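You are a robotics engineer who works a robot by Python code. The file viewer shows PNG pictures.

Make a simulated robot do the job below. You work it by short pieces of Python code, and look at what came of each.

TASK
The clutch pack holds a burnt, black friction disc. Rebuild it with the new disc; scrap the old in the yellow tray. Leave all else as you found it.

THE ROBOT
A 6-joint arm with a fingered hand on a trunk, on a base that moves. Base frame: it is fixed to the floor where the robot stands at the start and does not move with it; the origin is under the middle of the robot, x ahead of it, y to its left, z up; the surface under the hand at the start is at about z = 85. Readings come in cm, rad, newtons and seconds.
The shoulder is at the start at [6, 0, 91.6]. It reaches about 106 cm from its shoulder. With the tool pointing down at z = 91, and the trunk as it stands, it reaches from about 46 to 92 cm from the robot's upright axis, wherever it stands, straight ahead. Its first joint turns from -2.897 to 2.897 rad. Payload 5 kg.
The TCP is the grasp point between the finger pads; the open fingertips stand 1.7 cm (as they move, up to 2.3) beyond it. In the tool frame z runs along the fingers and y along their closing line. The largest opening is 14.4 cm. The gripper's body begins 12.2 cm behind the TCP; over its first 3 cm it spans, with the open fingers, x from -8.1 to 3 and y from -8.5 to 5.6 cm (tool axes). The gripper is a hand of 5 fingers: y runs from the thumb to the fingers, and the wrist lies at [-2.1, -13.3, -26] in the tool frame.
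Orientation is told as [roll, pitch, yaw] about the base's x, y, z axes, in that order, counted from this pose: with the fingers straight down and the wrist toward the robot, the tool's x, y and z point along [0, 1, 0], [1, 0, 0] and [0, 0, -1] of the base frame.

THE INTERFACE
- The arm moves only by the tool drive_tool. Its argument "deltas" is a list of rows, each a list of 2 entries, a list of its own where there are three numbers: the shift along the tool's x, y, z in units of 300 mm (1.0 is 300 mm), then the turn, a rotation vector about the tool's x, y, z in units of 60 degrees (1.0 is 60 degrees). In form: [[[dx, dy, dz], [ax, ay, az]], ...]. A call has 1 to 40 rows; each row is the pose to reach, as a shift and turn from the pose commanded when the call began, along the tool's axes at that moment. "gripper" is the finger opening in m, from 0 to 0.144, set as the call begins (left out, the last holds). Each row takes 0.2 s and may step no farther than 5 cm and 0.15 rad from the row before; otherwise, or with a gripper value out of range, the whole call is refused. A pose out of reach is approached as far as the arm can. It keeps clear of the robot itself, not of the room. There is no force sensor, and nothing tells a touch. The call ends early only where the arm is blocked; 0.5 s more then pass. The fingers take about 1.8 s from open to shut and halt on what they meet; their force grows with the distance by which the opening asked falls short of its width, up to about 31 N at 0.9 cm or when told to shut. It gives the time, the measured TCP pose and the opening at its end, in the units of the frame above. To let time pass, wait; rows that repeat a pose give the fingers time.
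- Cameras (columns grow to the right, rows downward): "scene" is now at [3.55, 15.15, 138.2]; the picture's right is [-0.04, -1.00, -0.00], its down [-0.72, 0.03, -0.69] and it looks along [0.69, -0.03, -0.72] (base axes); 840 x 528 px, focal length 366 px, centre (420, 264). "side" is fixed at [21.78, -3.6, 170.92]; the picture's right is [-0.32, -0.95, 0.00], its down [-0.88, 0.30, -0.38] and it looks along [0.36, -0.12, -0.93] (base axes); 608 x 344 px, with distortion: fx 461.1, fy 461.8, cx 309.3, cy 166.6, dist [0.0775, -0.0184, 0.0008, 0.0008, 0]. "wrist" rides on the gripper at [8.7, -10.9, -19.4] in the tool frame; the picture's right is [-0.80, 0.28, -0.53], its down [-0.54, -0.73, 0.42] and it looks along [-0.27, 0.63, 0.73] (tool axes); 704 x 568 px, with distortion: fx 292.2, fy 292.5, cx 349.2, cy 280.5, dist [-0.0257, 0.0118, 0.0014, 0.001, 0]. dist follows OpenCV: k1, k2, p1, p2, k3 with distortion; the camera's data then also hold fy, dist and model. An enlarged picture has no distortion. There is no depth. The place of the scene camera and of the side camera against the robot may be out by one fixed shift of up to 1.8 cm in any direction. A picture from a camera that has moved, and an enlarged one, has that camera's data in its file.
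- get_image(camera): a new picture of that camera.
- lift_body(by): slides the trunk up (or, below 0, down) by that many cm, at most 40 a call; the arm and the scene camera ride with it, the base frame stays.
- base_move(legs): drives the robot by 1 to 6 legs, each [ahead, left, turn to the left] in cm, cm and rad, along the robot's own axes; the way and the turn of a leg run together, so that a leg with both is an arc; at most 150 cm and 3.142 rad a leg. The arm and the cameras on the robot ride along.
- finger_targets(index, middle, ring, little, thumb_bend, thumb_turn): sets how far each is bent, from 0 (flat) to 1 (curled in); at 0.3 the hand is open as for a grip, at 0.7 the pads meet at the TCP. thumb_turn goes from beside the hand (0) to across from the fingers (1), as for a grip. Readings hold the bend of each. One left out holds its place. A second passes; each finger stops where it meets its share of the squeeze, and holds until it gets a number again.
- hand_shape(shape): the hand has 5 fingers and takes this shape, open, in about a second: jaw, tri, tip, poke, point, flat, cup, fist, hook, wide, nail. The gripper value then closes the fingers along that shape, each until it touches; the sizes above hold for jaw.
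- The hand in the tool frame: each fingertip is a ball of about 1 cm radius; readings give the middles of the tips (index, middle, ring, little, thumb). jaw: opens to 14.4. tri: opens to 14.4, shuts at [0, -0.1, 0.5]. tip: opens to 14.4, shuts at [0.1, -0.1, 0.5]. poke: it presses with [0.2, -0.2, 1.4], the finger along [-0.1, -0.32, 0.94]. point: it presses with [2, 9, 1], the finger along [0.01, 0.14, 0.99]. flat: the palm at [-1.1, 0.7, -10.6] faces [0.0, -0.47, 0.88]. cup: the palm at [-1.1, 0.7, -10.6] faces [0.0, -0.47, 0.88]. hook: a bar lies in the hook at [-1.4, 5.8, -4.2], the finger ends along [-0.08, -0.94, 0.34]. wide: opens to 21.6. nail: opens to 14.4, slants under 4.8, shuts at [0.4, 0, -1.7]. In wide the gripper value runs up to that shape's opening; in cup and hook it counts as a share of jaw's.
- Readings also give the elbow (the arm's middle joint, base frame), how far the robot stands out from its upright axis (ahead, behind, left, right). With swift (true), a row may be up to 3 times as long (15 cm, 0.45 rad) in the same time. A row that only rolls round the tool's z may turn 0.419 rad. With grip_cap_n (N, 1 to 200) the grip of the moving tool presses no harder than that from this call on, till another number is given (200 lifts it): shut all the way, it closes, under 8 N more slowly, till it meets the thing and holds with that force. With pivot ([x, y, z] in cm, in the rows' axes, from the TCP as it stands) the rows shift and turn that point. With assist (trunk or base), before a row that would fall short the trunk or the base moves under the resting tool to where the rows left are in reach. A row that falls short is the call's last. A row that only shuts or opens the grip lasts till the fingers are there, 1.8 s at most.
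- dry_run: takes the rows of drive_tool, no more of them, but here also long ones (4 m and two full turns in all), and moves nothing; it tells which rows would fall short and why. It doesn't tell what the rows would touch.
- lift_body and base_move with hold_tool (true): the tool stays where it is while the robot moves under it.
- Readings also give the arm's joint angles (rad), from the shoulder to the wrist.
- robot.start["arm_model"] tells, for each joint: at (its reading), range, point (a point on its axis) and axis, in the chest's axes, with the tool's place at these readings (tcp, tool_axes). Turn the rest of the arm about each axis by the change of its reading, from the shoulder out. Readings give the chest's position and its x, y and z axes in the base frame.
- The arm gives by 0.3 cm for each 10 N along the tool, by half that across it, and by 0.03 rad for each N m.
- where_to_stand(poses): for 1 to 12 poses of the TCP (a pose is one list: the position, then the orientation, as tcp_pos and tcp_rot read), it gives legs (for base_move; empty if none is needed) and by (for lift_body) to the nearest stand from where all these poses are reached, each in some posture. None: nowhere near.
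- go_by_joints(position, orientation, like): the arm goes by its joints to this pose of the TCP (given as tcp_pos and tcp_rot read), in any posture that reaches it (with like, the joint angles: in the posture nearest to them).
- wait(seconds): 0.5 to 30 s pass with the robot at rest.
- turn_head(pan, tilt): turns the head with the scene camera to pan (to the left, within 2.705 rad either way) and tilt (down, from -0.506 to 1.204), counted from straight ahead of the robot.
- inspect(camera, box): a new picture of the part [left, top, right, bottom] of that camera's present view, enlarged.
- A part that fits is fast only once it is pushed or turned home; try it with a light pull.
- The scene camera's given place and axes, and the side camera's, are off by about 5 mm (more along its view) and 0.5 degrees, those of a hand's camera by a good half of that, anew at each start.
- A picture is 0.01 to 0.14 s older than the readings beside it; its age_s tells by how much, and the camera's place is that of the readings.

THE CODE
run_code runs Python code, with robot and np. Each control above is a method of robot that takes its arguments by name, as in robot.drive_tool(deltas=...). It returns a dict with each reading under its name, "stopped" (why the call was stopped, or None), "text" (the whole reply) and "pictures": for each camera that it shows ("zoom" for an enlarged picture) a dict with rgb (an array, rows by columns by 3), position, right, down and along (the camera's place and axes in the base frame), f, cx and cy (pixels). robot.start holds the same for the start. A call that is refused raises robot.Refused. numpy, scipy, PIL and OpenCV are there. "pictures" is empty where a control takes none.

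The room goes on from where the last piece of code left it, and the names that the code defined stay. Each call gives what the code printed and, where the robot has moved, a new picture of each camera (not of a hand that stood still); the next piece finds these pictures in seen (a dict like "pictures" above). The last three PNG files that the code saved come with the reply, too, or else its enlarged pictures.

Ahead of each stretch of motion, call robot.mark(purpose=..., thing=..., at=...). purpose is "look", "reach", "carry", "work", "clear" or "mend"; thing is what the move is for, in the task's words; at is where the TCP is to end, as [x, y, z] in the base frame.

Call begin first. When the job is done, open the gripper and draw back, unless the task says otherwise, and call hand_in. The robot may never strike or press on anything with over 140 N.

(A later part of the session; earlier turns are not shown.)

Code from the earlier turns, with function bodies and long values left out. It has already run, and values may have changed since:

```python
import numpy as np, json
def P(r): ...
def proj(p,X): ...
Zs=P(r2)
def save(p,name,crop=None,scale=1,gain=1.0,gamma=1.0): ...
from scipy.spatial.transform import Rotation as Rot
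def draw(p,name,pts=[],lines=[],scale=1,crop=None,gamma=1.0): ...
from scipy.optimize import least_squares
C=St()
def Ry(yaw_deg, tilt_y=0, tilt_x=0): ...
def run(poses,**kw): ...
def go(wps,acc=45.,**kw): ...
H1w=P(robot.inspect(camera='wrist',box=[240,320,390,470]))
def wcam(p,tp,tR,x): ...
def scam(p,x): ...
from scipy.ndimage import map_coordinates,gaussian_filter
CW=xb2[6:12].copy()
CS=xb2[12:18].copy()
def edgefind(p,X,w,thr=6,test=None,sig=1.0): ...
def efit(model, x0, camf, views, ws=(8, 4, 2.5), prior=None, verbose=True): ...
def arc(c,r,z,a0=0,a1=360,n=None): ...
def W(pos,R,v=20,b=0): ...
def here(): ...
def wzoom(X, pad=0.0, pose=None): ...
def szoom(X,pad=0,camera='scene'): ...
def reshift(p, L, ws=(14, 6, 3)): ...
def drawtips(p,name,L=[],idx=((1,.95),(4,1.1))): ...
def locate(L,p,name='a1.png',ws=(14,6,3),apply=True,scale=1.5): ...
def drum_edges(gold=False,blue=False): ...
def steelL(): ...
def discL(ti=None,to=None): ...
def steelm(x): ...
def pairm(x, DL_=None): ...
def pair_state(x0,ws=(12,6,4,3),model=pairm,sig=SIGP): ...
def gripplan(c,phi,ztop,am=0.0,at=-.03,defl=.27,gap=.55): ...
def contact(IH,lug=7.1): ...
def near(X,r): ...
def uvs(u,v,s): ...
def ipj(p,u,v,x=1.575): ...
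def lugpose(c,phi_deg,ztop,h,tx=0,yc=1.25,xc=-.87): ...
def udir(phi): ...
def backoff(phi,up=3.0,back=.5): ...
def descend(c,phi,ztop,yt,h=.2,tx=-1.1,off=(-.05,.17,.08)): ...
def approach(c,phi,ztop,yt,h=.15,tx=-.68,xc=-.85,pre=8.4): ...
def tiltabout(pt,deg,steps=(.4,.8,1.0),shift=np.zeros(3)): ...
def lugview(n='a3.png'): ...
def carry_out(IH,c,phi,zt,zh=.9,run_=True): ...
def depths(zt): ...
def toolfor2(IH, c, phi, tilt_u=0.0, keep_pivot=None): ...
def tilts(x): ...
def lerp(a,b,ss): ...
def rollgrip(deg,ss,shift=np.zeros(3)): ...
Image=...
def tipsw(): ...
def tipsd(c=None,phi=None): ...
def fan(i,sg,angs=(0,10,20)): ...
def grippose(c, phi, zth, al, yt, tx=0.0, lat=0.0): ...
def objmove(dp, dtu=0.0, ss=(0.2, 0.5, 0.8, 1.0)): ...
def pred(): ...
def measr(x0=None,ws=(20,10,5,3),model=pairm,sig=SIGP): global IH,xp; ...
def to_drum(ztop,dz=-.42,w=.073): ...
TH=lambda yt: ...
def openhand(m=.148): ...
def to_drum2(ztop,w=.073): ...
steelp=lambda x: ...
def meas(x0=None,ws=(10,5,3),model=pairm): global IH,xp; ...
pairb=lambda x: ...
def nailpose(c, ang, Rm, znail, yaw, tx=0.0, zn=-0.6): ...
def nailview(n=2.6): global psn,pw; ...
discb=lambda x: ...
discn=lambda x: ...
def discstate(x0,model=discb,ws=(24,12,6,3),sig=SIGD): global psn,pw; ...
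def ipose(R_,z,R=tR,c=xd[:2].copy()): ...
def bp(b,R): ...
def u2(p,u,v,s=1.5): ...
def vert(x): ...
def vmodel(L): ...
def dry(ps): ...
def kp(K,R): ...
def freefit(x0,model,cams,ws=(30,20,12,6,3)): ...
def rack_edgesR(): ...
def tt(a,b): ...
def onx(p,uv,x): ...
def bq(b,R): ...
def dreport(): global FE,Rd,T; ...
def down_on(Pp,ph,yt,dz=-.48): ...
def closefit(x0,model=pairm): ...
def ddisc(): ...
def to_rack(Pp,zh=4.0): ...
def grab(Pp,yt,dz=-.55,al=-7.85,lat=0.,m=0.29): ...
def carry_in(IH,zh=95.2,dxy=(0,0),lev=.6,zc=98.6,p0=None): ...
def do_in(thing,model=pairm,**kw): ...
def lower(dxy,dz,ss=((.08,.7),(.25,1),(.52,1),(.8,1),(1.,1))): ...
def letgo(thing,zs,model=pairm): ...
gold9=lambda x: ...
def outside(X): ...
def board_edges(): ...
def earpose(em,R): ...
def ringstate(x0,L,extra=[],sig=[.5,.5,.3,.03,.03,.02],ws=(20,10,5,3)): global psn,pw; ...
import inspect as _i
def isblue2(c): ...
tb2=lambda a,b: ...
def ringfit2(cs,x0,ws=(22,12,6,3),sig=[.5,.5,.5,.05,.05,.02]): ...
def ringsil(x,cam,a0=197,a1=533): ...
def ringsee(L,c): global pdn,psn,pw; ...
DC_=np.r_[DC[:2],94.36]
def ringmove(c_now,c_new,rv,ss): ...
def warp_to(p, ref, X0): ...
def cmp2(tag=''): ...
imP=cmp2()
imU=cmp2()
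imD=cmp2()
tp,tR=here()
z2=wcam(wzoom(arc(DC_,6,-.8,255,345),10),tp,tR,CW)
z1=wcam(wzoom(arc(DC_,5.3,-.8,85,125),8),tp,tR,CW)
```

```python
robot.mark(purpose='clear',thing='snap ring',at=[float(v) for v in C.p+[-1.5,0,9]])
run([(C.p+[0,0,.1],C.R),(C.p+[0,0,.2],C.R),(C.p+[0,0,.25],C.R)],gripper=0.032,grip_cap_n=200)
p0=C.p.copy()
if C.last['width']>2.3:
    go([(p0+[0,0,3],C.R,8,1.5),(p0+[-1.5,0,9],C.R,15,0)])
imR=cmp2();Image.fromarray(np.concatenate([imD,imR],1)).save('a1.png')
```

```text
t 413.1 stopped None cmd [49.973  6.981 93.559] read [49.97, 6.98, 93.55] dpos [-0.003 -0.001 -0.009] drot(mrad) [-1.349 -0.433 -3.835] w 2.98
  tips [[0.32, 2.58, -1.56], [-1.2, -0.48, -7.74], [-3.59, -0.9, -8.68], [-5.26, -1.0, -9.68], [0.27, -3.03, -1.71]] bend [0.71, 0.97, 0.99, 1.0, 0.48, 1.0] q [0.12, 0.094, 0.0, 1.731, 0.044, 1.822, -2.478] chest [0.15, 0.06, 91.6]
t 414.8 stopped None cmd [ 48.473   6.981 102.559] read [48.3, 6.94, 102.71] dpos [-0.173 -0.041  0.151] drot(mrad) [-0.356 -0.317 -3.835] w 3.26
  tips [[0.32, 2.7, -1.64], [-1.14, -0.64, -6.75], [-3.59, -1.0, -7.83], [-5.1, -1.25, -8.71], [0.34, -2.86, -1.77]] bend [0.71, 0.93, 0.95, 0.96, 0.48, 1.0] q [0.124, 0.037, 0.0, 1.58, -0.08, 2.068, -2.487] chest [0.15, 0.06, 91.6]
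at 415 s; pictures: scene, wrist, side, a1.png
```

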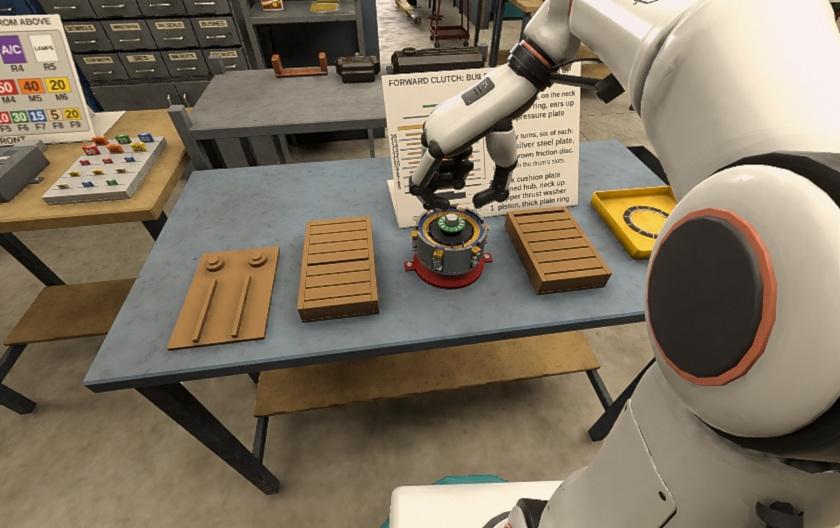

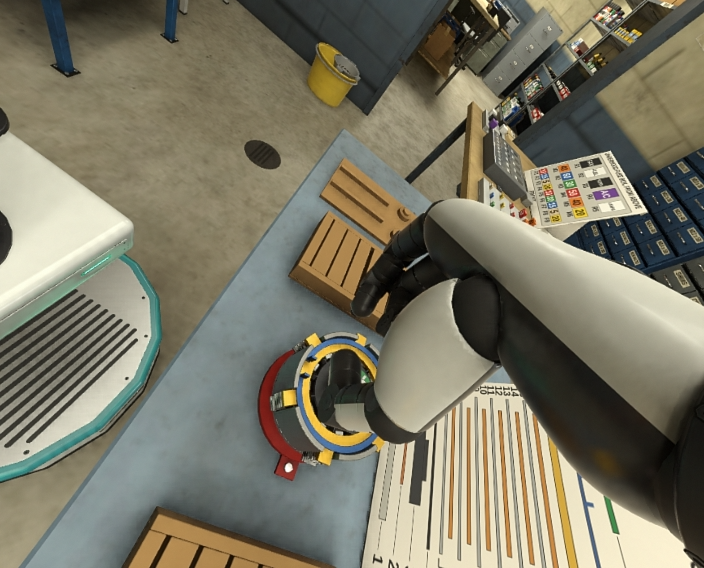

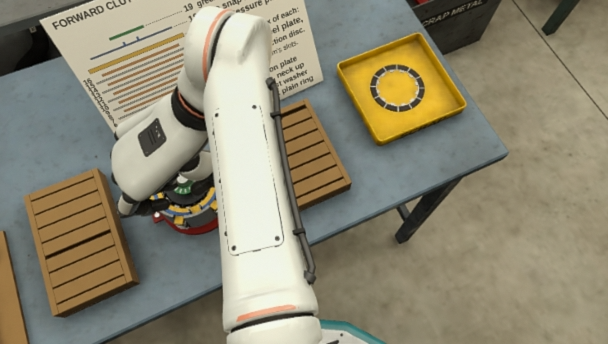

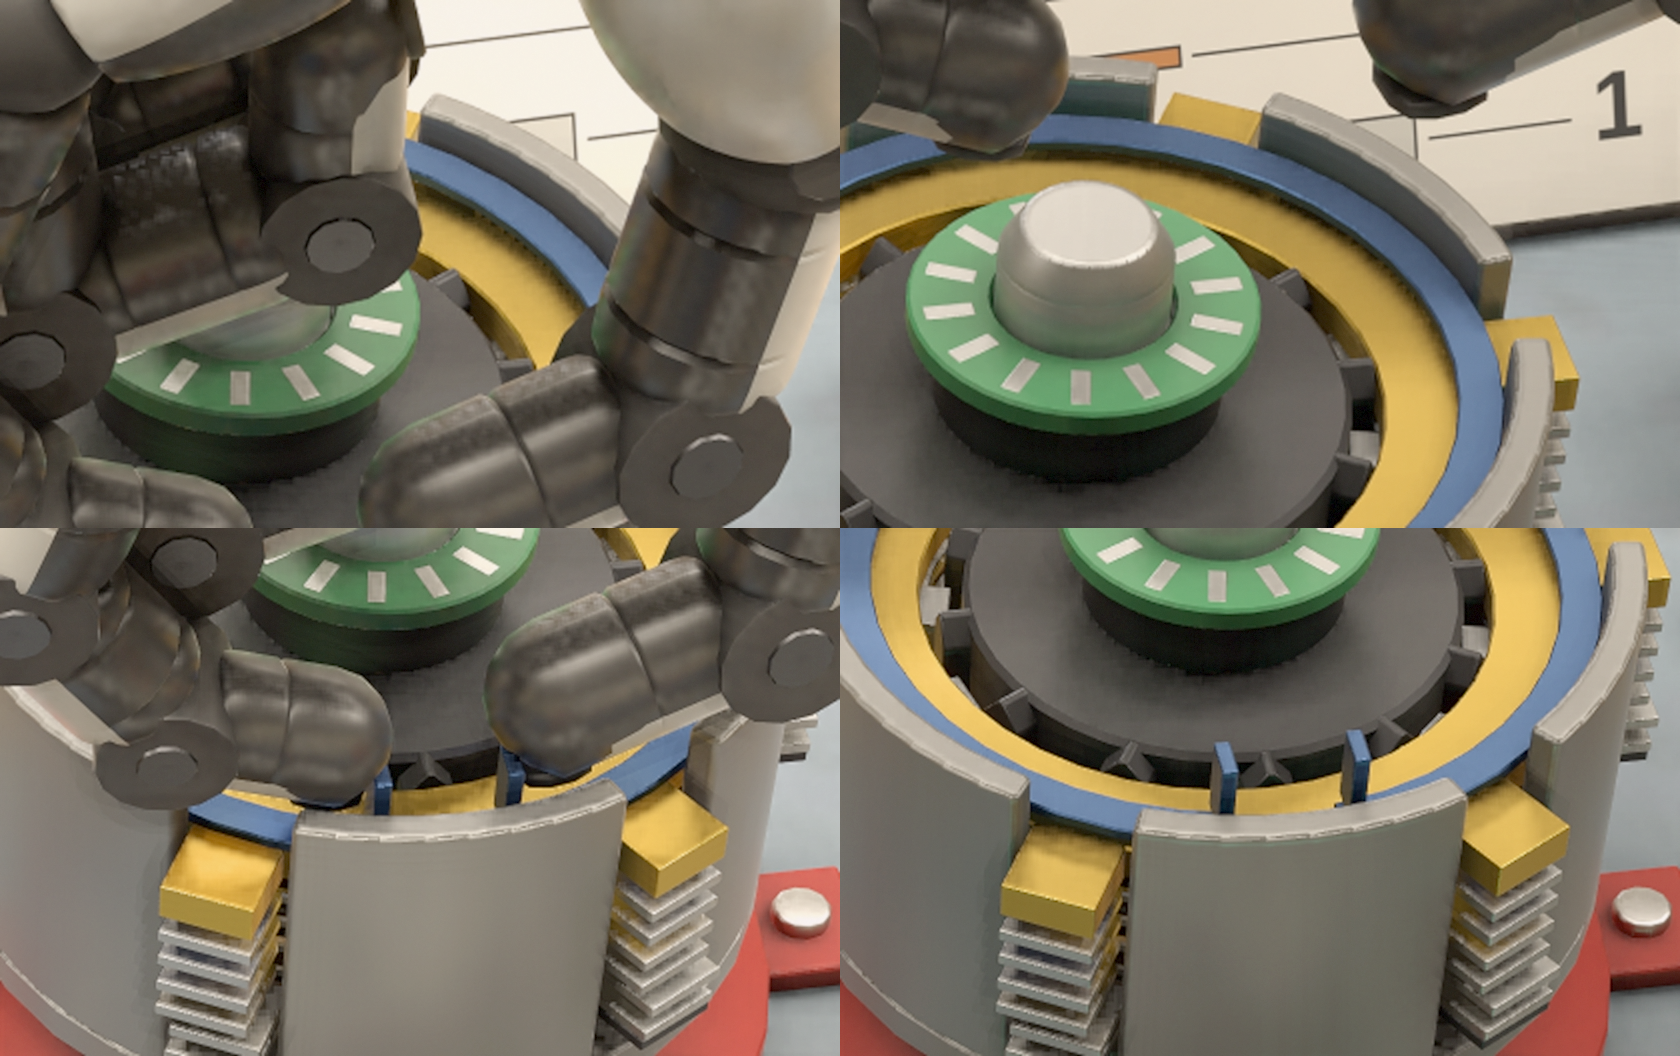

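```python
nowraw=P(robot.inspect(camera='scene',box=[412,202,492,262]))
g=lambda im:(255*(np.array(im)/255.)**.65).astype(np.uint8)
old=warp_to(Zs,nowraw,DC_)
Image.fromarray(np.r_[g(old),g(nowraw['rgb'])]).resize((1260,1584),Image.BICUBIC).save('a1.png')
tp,tR=here()
wz=wzoom(np.r_[arc(DC_,8.5,-1.5),arc(DC_,6,2)],3)
Image.fromarray(np.concatenate([g(H1w['rgb']),g(wz['rgb'])],1)).save('a2.png')
```

```text
at 415 s; pictures: a1.png, a2.png
```

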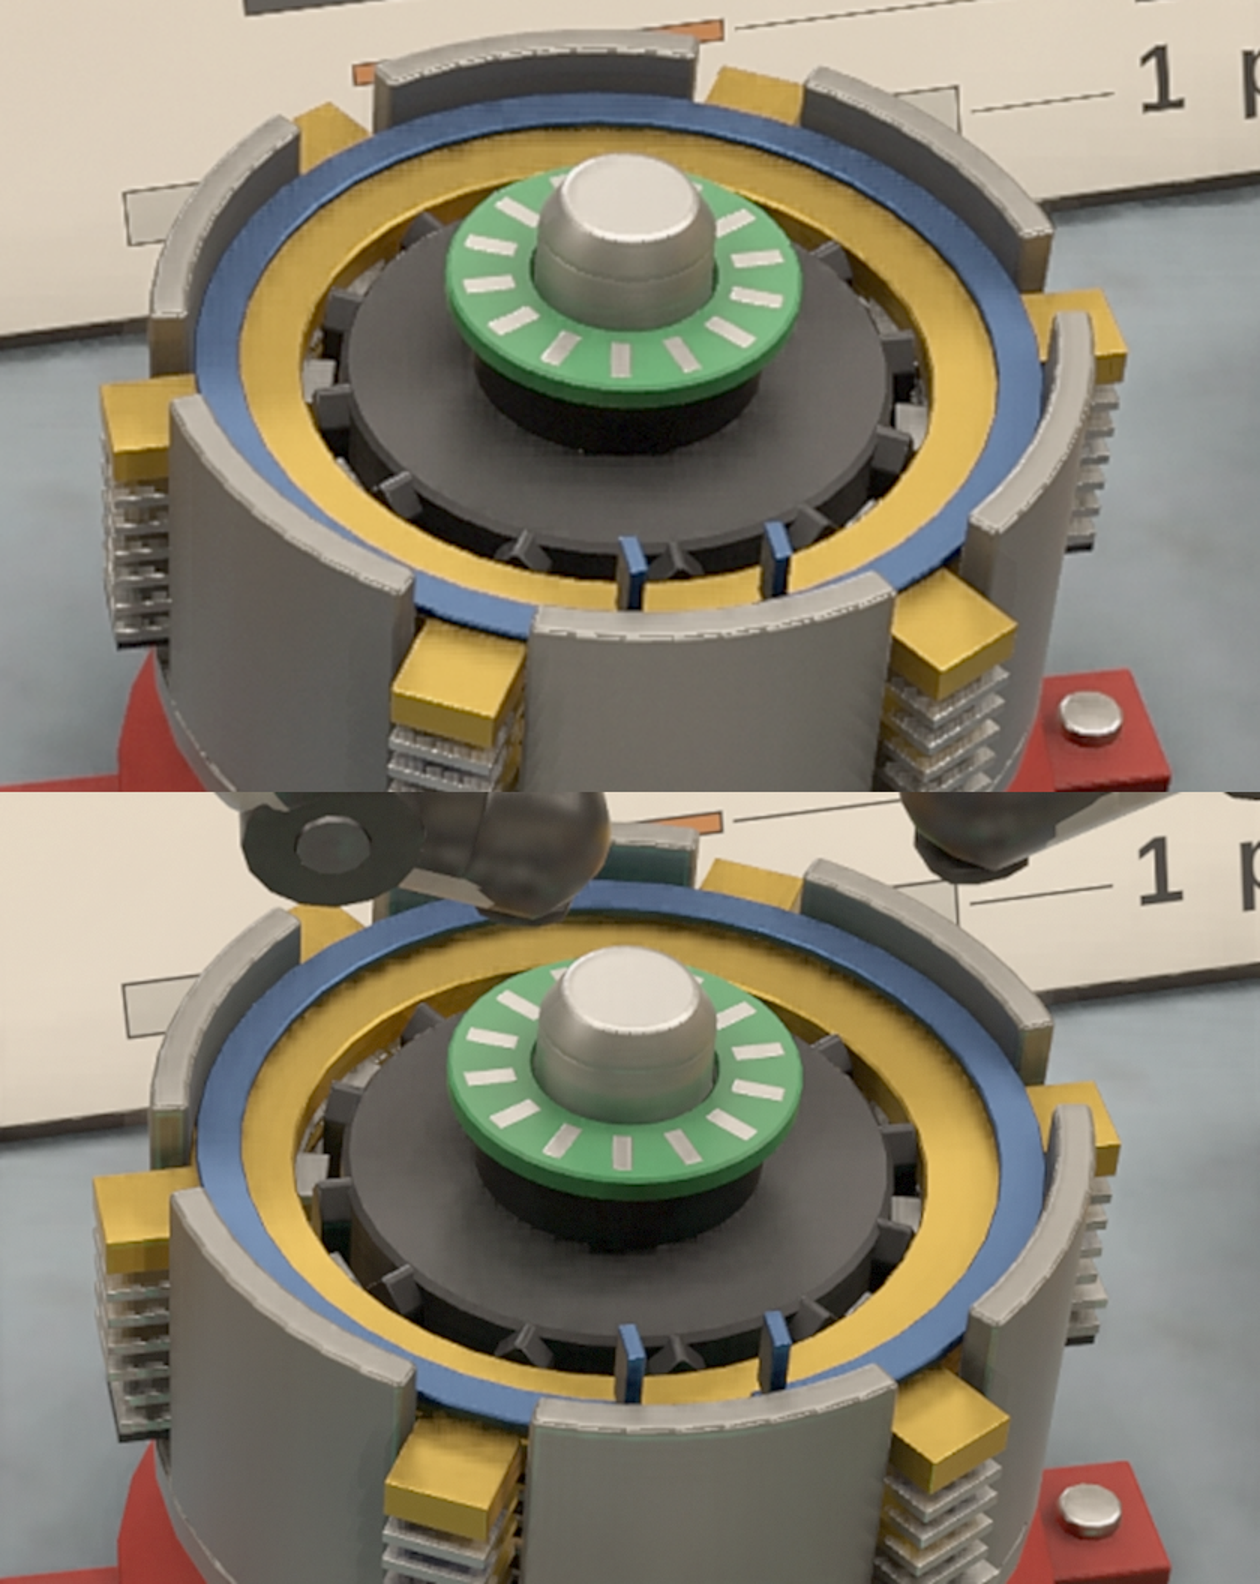

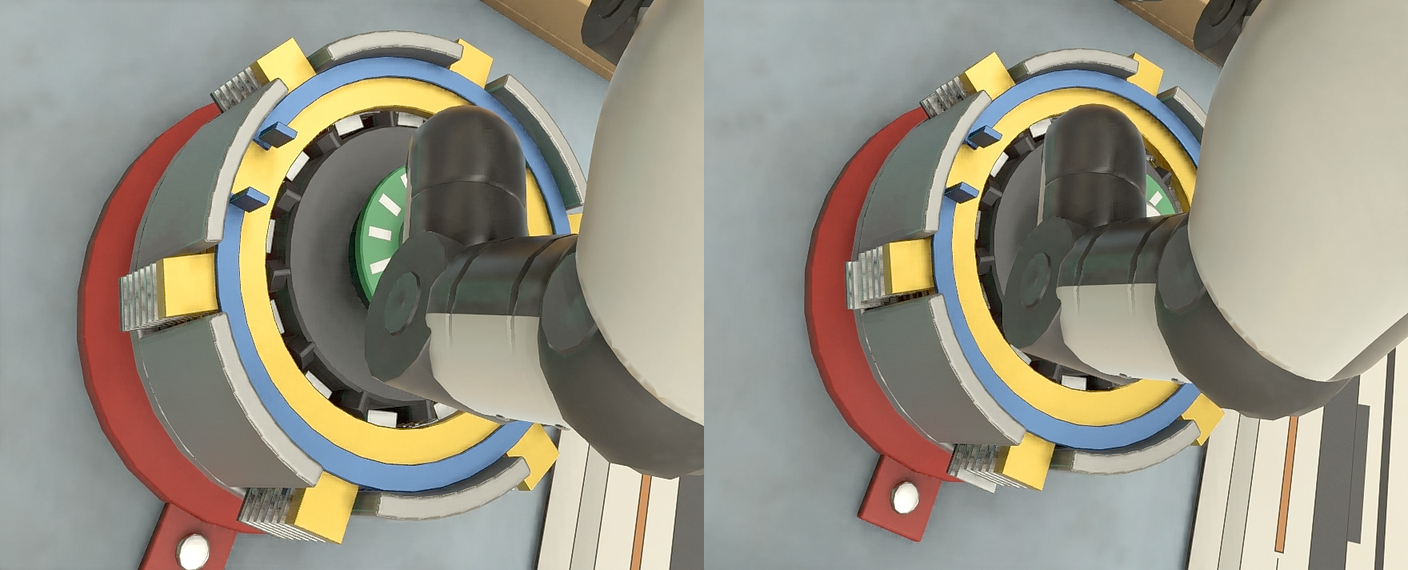

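```python
def prep(p):
    p=dict(p);p['_g']=(1.0,gaussian_filter(np.array(p['rgb']).astype(np.float32),(1,1,0)));return p
def camfix(p,L,ws=(14,6,3),sp=.3,sr=.008):
    def cf_(x,v):
        q=dict(p);Q=Rot.from_rotvec(x[3:]).as_matrix()
        q['position']=np.array(p['position'])+x[:3]
        for k in('right','down','along'): q[k]=Q@np.array(p[k])
        return q
    x=efit(lambda x:L,np.zeros(6),cf_,['s'],ws=ws,prior=lambda x:np.r_[x[:3]/sp,x[3:]/sr]);print('cam',x[:3],x[3:]*1000);return cf_(x,0)
Lw=[e for e in drum_edges(False) ]
print([n for n,_,_ in Lw])
old_s=camfix(scam(prep(Zs),CS),Lw);
new_s=camfix(szoom(np.r_[arc(DC_,9,-6),arc(DC_,7,3)],3),Lw)
old_w=camfix(wcam(prep(H1w),np.array([50,7.45,103.]),Ry(96.6),CW),Lw,ws=(25,14,6,3))
new_w=camfix(wcam(wz,*here(),CW),Lw)
x0=np.r_[54.42,7.47,93.45,0,0,5.8,5.2,.19]
def fit3(cs,x0,fixed=None):
    x=np.array(x0,float);sig=np.array([.5,.5,.5,.05,.05,.1,.1,.05])
    for w_ in (8,5,3):
        M=[]
        for v,p in cs.items():
            for j,(nm,X,test) in enumerate(ringsil(x,p,200,532)):
                E=edgefind(p,X,w_,test=test)
                if E: M.append((v,j,np.array([e[0] for e in E]),np.array([e[1] for e in E]),np.array([e[2] for e in E])))
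        def ff(x):
            if fixed is not None: x=np.r_[x[:7],fixed]
            mm={v:ringsil(x,p,200,532) for v,p in cs.items()}
            return np.concatenate([((proj(cs[v],mm[v][j][1][ii])-q)*n).sum(1) for v,j,ii,q,n in M]+[(x-x0)/sig])
        o=least_squares(ff,x,loss='cauchy',f_scale=.8,x_scale='jac');x=o.x
        if fixed is not None: x[7]=fixed
    print('n',len(o.fun),'med',np.median(np.abs(o.fun)).round(2),x[:3],np.degrees(x[3:5]),x[5:],'top',x[2]+x[7]);return x
xo=fit3({'s':old_s,'w':old_w},x0);xn=fit3({'s':new_s,'w':new_w},x0)
xo=fit3({'s':old_s,'w':old_w},x0,.16);xn=fit3({'s':new_s,'w':new_w},x0,.16)
for i,(p,x) in enumerate([(old_w,xo),(new_w,xn),(new_s,xn)]):
    draw(p,'a%d.png'%(i+1),lines=[(X,(255,0,0)) for _,X,_ in ringsil(x,p)]+[(X,(0,255,0)) for _,X,_ in Lw],scale=1.5,gamma=.65)
```

```text
['gr', 'wi', 'wo', 'wi', 'wo', 'wi', 'wo', 'wi', 'wo', 'wi', 'wo', 'wi', 'wo', 'red']
n 244 med 0.38 inl 0.94
cam [-0.245  0.041 -0.606] [-5.311 -8.292  2.95 ]
n 198 med 0.34 inl 0.98
cam [-0.184  0.066 -0.396] [-3.114 -5.367  2.708]
n 176 med 0.35 inl 0.91
cam [ 0.002 -0.09   0.09 ] [ 3.015 -0.281 -0.856]
n 156 med 0.32 inl 0.92
cam [ 0.031  0.157 -0.005] [-10.343   1.35    0.703]
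n 506 med 0.35 [54.397  7.453 93.705] [-0.191 -0.244] [5.793 5.186 0.024] top 93.72895523729893
n 501 med 0.34 [54.386  7.449 93.798] [-0.191 -0.024] [5.807 5.202 0.026] top 93.82414337084515
n 467 med 0.24 [54.395  7.453 93.569] [-0.265 -0.307] [5.794 5.188 0.16 ] top 93.72862422208976
n 508 med 0.49 [54.389  7.455 93.737] [-0.318  0.232] [5.78  5.245 0.16 ] top 93.89702011271226
at 415 s; pictures: a1.png, a2.png, a3.png
```

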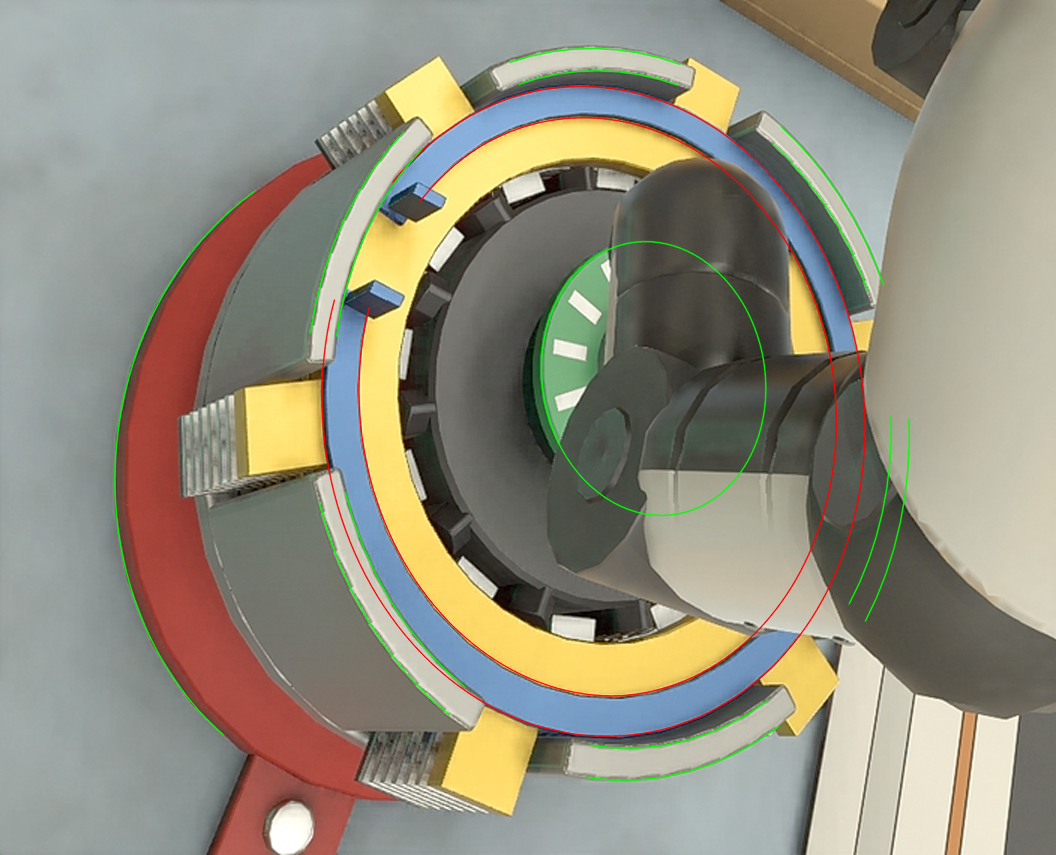

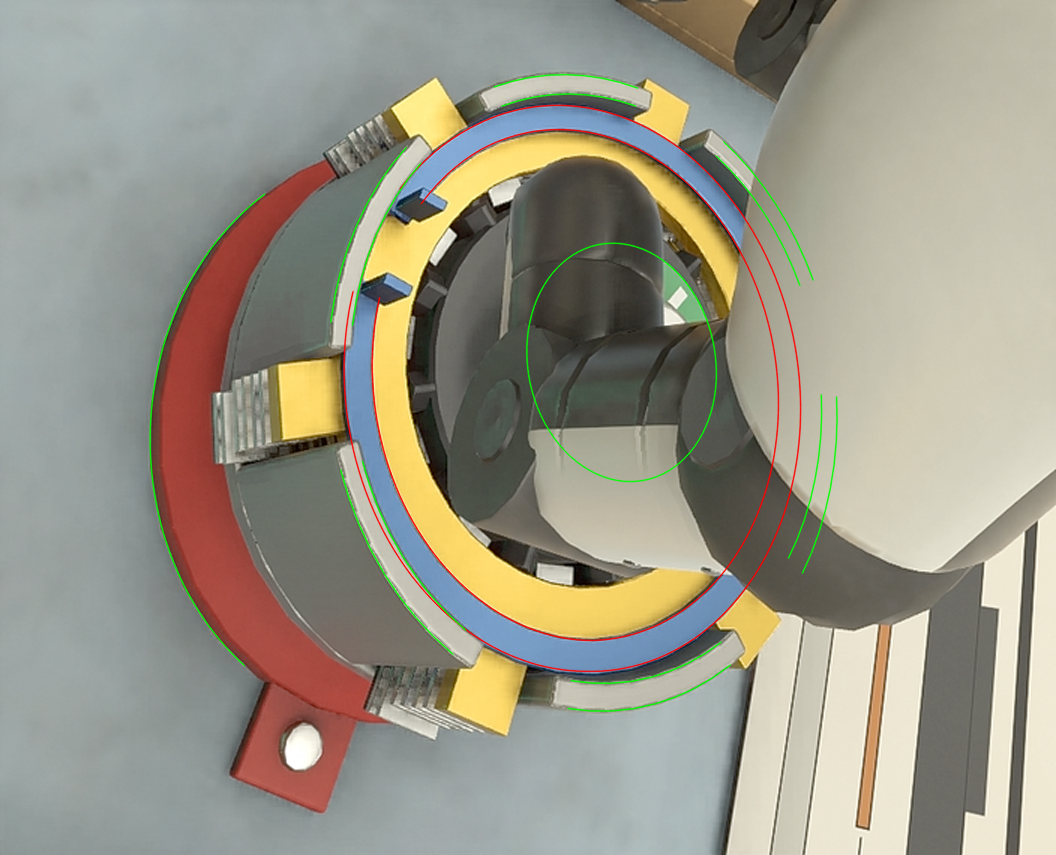

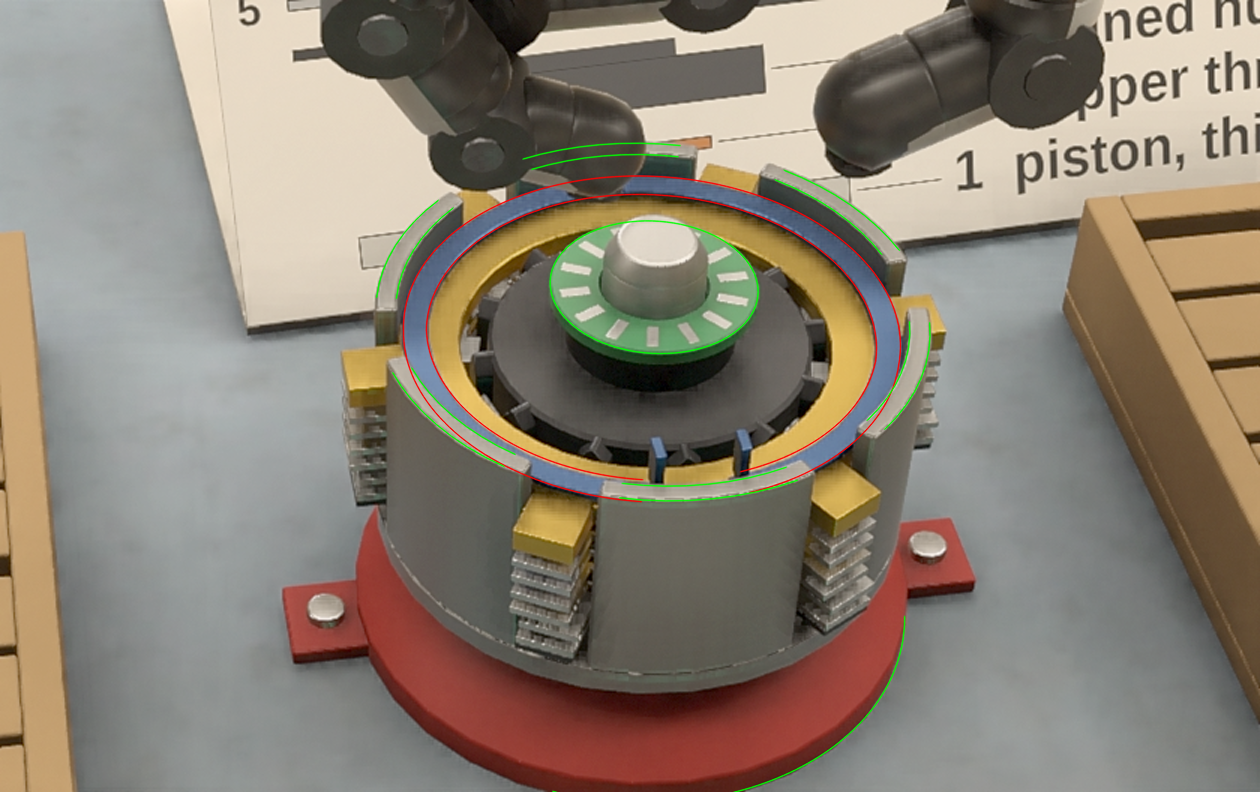

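```python
seenw={}
for p_,R_,r_ in C.log:
    k=(r_.get('shape'),round(r_['width']*2)/2)
    if k not in seenw: seenw[k]=r_['fingertips']
for k in sorted(seenw,key=lambda k:(str(k[0]),k[1])): print(k,seenw[k])
# slot corners and hub from the present pictures
draw(new_s,'a1.png',lines=[(arc(DC_,4.0,z_-94.36),c_) for z_,c_ in((93.6,(255,0,0)),(94.0,(0,255,0)))],scale=1.5,gamma=.65)
draw(new_w,'a2.png',lines=[(arc(DC_,4.0,z_-94.36),c_) for z_,c_ in((93.6,(255,0,0)),(94.0,(0,255,0)))],scale=1.5,gamma=.65)
```

```text
('fingers', 0.0) [[0.66, 0.6, -1.6], [-1.41, -0.94, -8.11], [-3.46, -0.92, -8.31], [-5.01, -1.18, -9.18], [0.26, -0.96, -1.84]]
('fingers', 2.5) [[0.72, -0.05, -2.01], [-1.28, -1.03, -8.18], [-3.46, -0.92, -8.31], [-5.01, -1.18, -9.18], [-0.9, -3.54, -0.49]]
('fingers', 3.5) [[0.55, 0.97, -0.93], [-1.41, -0.97, -8.08], [-3.46, -0.92, -8.31], [-5.01, -1.18, -9.18], [-0.96, -3.75, -0.36]]
('fingers', 4.5) [[0.55, 1.26, -0.38], [-1.41, -0.97, -8.08], [-3.46, -0.92, -8.31], [-5.01, -1.18, -9.18], [-1.42, -4.27, 0.09]]
('fingers', 13.0) [[1.21, 9.78, -0.45], [-1.54, 10.06, -0.01], [-4.26, 10.03, -0.9], [-6.56, 8.94, -3.2], [0.03, -4.8, 0.38]]
('fingers', 13.5) [[1.25, 10.07, -0.66], [-1.54, 10.3, 0.06], [-4.26, 10.31, -0.92], [-6.75, 9.17, -3.46], [0.06, -4.83, 0.37]]
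('fingers', 14.0) [[1.17, 10.31, -0.67], [-1.59, 10.15, 0.16], [-4.16, 10.53, -1.08], [-6.68, 9.01, -3.34], [-0.02, -5.3, 0.39]]
('fingers', 14.5) [[1.21, 10.73, -0.92], [-1.66, 10.32, 0.0], [-4.33, 10.65, -1.12], [-6.83, 9.42, -3.71], [0.01, -5.43, 0.37]]
('fingers', 15.0) [[1.14, 10.81, -0.98], [-1.49, 10.2, 0.1], [-4.16, 10.71, -1.11], [-6.78, 9.03, -3.35], [0.02, -5.69, 0.42]]
('fingers', 15.5) [[1.37, 12.02, -1.8], [-1.63, 12.07, -0.54], [-4.34, 11.75, -1.6], [-6.76, 9.35, -3.55], [0.01, -4.76, 0.51]]
('fingers', 16.0) [[1.26, 12.15, -1.77], [-1.57, 8.11, 0.86], [-4.27, 11.85, -1.57], [-6.83, 9.29, -3.61], [-0.15, -5.41, 0.5]]
('fingers', 16.5) [[1.26, 12.15, -1.77], [-1.56, 10.88, 0.11], [-4.27, 11.85, -1.57], [-6.83, 9.29, -3.61], [0.02, -5.69, 0.42]]
('fingers', 17.0) [[1.26, 11.5, -1.24], [-1.64, 10.36, 0.22], [-4.26, 11.52, -1.35], [-6.38, 8.03, -2.65], [0.05, -7.25, 0.4]]
('fingers', 17.5) [[1.09, 10.32, -0.61], [-1.58, 7.34, 0.65], [-4.04, 10.71, -0.89], [-6.72, 9.24, -3.47], [-0.14, -8.74, 0.02]]
('fingers', 18.0) [[1.1, 10.28, -0.61], [-1.63, 9.29, 0.41], [-4.12, 10.23, -0.8], [-6.62, 8.81, -3.12], [-0.21, -9.35, -0.1]]
('fingers', 18.5) [[1.15, 10.49, -0.67], [-1.63, 9.29, 0.41], [-4.04, 10.71, -0.89], [-6.64, 9.11, -3.4], [-0.21, -9.26, -0.09]]
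('fingers', 19.0) [[1.43, 12.46, -2.2], [-1.62, 10.46, 0.22], [-4.23, 11.84, -1.62], [-6.94, 9.79, -3.99], [0.04, -7.99, 0.28]]
('fingers', 19.5) [[1.43, 12.46, -2.2], [-1.62, 10.46, 0.22], [-4.23, 11.84, -1.62], [-6.94, 9.79, -3.99], [-0.06, -8.46, 0.23]]
('fingers', 20.0) [[1.52, 12.63, -2.18], [-1.62, 10.46, 0.22], [-4.23, 11.84, -1.62], [-6.94, 9.79, -3.99], [-0.08, -8.51, 0.08]]
('jaw', 7.0) [[0.87, 4.57, 0.6], [-1.54, 4.71, 0.51], [-3.95, 4.67, 0.02], [-5.93, 5.01, -1.7], [0.17, -4.51, 0.39]]
('jaw', 7.5) [[0.86, 4.7, 0.51], [-1.49, 4.61, 0.5], [-3.91, 4.71, 0.06], [-6.11, 4.99, -1.79], [0.04, -4.71, 0.39]]
('jaw', 8.5) [[0.91, 5.26, 0.56], [-1.51, 5.34, 0.47], [-3.82, 5.51, 0.0], [-6.0, 5.86, -1.77], [0.01, -5.3, 0.41]]
('jaw', 9.0) [[0.81, 5.34, 0.62], [-1.48, 5.48, 0.53], [-3.91, 5.38, -0.06], [-6.1, 6.69, -2.0], [-0.02, -5.67, 0.55]]
('jaw', 12.0) [[0.93, 6.72, 0.65], [-1.45, 6.89, 0.45], [-3.92, 7.14, 0.04], [-6.11, 7.22, -2.33], [0.03, -6.99, 0.54]]
('jaw', 12.5) [[0.92, 7.21, 0.6], [-1.62, 7.33, 0.56], [-3.91, 7.33, -0.02], [-6.05, 7.2, -2.14], [-0.01, -7.2, 0.41]]
('jaw', 13.0) [[0.81, 7.25, 0.66], [-1.57, 7.13, 0.66], [-3.88, 7.24, 0.24], [-6.1, 6.48, -2.01], [0.03, -8.01, 0.28]]
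('jaw', 14.0) [[0.89, 8.15, 0.45], [-1.58, 8.23, 0.65], [-3.92, 8.4, 0.0], [-6.16, 8.37, -2.76], [0.05, -8.23, 0.23]]
('nail', 0.0) [[0.45, 0.81, -1.44], [-1.32, -0.64, -6.79], [-3.65, -0.94, -7.92], [-5.26, -1.13, -8.84], [0.28, -0.92, -1.78]]
('nail', 0.5) [[0.55, 1.21, -1.76], [-1.16, -0.5, -7.7], [-3.5, -0.87, -8.66], [-5.22, -1.0, -9.48], [0.35, -1.64, -1.87]]
('nail', 1.0) [[0.41, 1.54, -1.57], [-1.21, -0.28, -8.27], [-3.5, -0.71, -9.21], [-5.32, -0.65, -9.96], [0.36, -1.92, -1.67]]
('nail', 1.5) [[0.46, 1.59, -1.55], [-1.18, -0.6, -7.6], [-3.44, -1.01, -8.7], [-5.08, -1.01, -9.53], [0.3, -1.91, -1.85]]
('nail', 2.0) [[0.4, 2.02, -1.55], [-1.21, -0.58, -6.66], [-3.5, -0.9, -7.83], [-5.16, -1.21, -8.78], [0.28, -2.29, -1.79]]
('nail', 2.5) [[0.35, 2.13, -1.41], [-1.21, -0.56, -6.7], [-3.46, -1.04, -7.92], [-5.26, -1.13, -8.84], [0.33, -2.27, -1.8]]
('nail', 3.0) [[0.34, 2.72, -1.61], [-1.21, -0.58, -6.66], [-3.5, -0.9, -7.83], [-5.16, -1.21, -8.78], [0.34, -2.73, -1.86]]
('nail', 3.5) [[0.3, 2.61, -1.63], [-1.22, -0.41, -6.73], [-3.46, -0.99, -7.77], [-5.13, -1.26, -8.65], [0.28, -2.71, -1.82]]
('nail', 4.0) [[0.19, 3.31, -1.6], [-1.23, -0.54, -6.68], [-3.47, -1.08, -7.89], [-5.2, -1.14, -8.77], [0.19, -3.44, -1.73]]
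('nail', 4.5) [[0.19, 3.31, -1.6], [-1.23, -0.54, -6.68], [-3.47, -1.08, -7.89], [-5.2, -1.14, -8.77], [0.21, -3.46, -1.74]]
('nail', 6.5) [[-0.05, 4.33, 0.02], [-1.31, -0.53, -6.72], [-3.59, -0.98, -7.82], [-5.23, -1.04, -8.8], [-0.1, -4.3, -0.2]]
('nail', 13.0) [[0.09, 8.16, 0.44], [-1.28, -0.51, -6.5], [-3.61, -0.98, -7.56], [-5.15, -1.06, -8.15], [0.02, -8.24, 0.3]]
('nail', 14.0) [[0.09, 7.6, 0.64], [-1.32, -0.51, -6.18], [-3.75, -1.07, -7.63], [-5.22, -1.34, -7.87], [-0.02, -8.28, 0.23]]
('wide', 13.5) [[1.08, 7.5, 0.7], [-1.71, 7.78, 0.47], [-3.91, 7.28, 0.05], [-5.99, 7.15, -2.17], [-0.02, -7.76, 0.43]]
('wide', 16.0) [[0.87, 9.03, -0.08], [-1.58, 9.09, 0.13], [-3.9, 9.2, -0.5], [-6.16, 8.77, -3.09], [-0.05, -9.09, -0.21]]
('wide', 20.5) [[0.86, 11.24, -2.21], [-1.67, 11.42, -2.21], [-4.27, 10.85, -2.14], [-6.7, 10.43, -4.54], [-0.12, -11.86, -2.02]]
at 415 s; pictures: a1.png, a2.png
```

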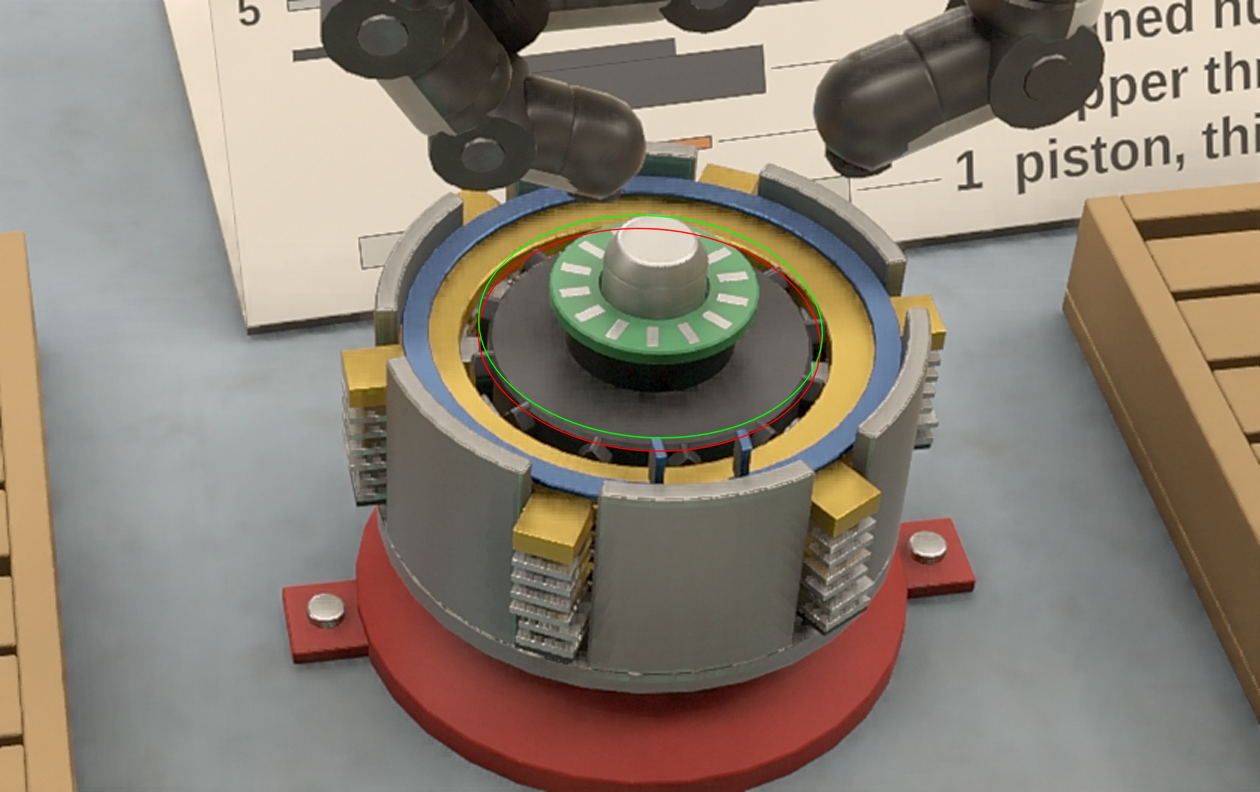

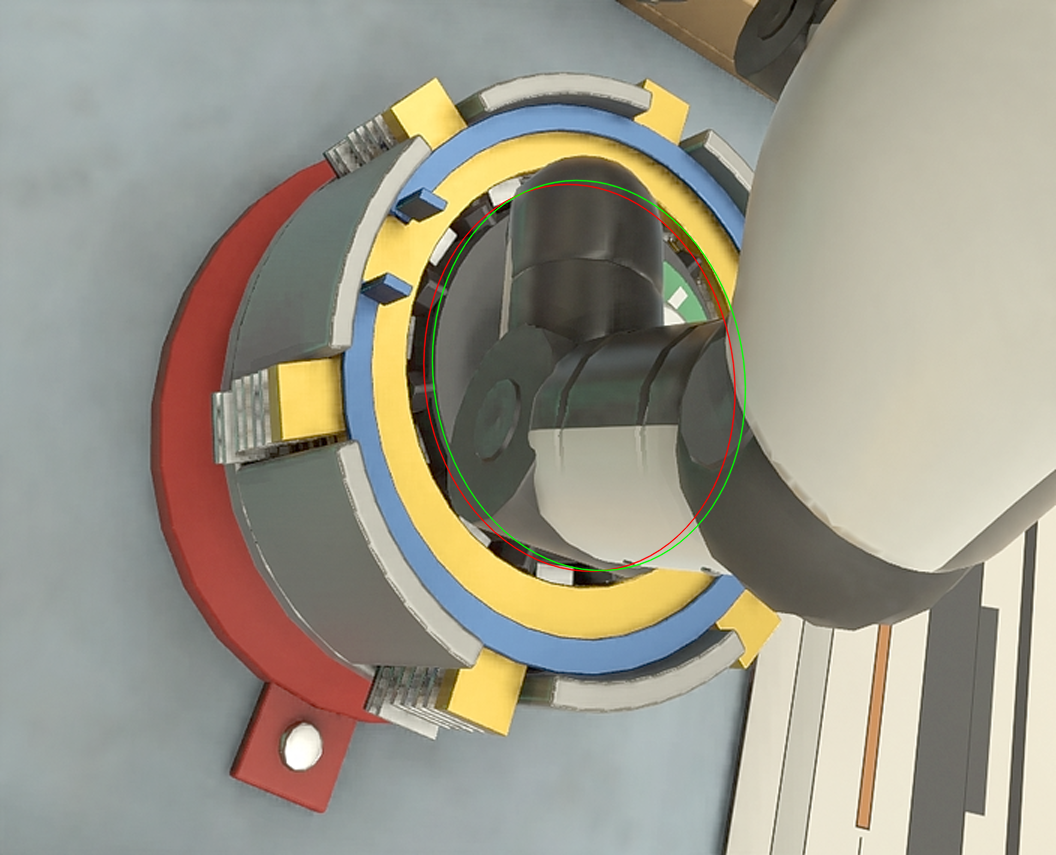

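```python
C.off=np.array([0.0,0.1,0.03]);C.offR=np.eye(3)
Rp=Ry(96.66);cR=np.array([54.41,7.46,0])
robot.mark(purpose='reach',thing='snap ring',at=[54.41,7.46,96.1])
go([W(cR+[-.6,0,99.3],Rp,12,2),W(cR+[0,0,96.1],Rp,7)],gripper=0.086)
```

```text
t 416.4 stopped None cmd [54.41  7.36 96.07] read [54.22, 7.5, 96.04] dpos [-0.19  0.14 -0.03] drot(mrad) [-2.45   3.741 -0.039] w 8.64
  tips [[0.04, 5.37, 0.58], [-1.25, -0.6, -6.61], [-3.59, -1.0, -7.83], [-5.1, -1.25, -8.71], [-0.02, -5.41, 0.37]] bend [0.46, 0.93, 0.95, 0.96, 0.46, 0.99] q [0.105, 0.208, 0.0, 1.536, 0.014, 1.901, -2.459] chest [0.16, 0.06, 91.61]
at 416 s; pictures: scene, wrist, side
```

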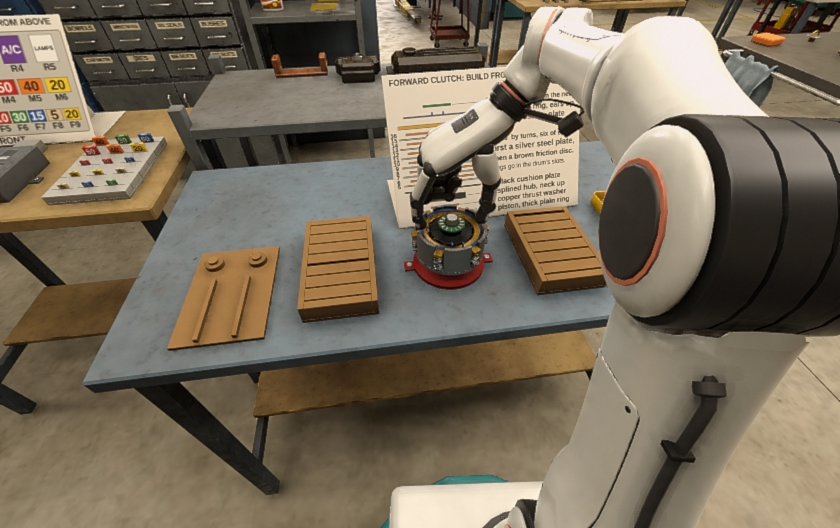

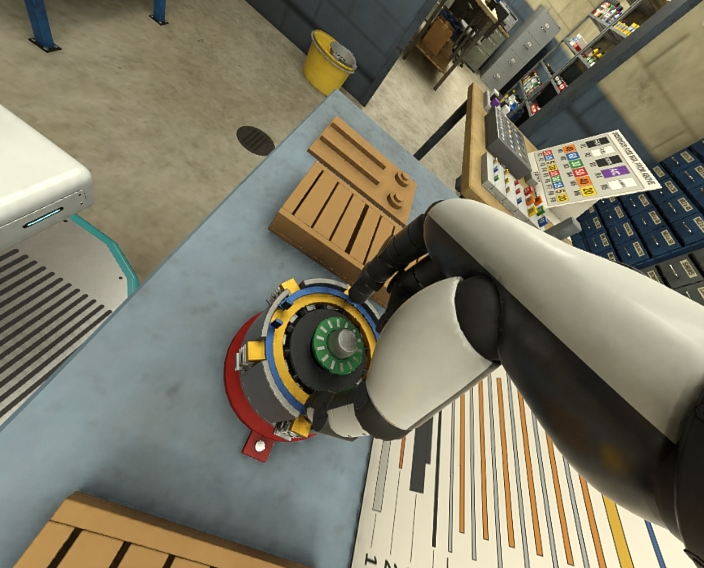

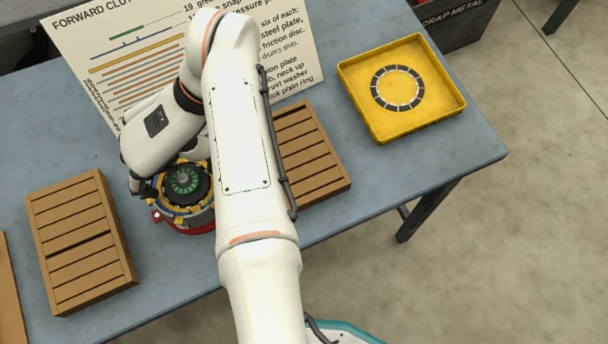

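```python
L=drum_edges(True)
pw=locate(L,wzoom(np.r_[arc(DC_,8.5,-1.5),arc(DC_,6,2)],3),None)
psn=reshift(szoom(np.r_[arc(DC_,9,-3),arc(DC_,7,3)],3),L)
T_=tipsw()
for i in (0,4):
    v=T_[i]-np.r_[cR[:2],0];print(i,T_[i],'r',np.hypot(*v[:2]),'ang',np.degrees(np.arctan2(v[1],v[0]))%360)
drawtips(pw,'a1.png',idx=((0,.95),(4,1.1)));drawtips(psn,'a2.png',idx=((0,.95),(4,1.1)))
```

```text
n 343 med 0.54 inl 0.86
tool corr [ 0.007 -0.031 -0.041] [ 7.639 -1.222  4.215] off [ 0.007  0.069 -0.011] offR [8.188 1.53  2.191]
n 218 med 0.55 inl 0.78
shift [-0.208 -0.468]
0 [53.742 12.762 95.524] r 5.343570503448168 ang 97.17762088557816
4 [55.076  2.063 95.644] r 5.4379783090813225 ang 277.0334082675935
at 416 s; pictures: a1.png, a2.png
```

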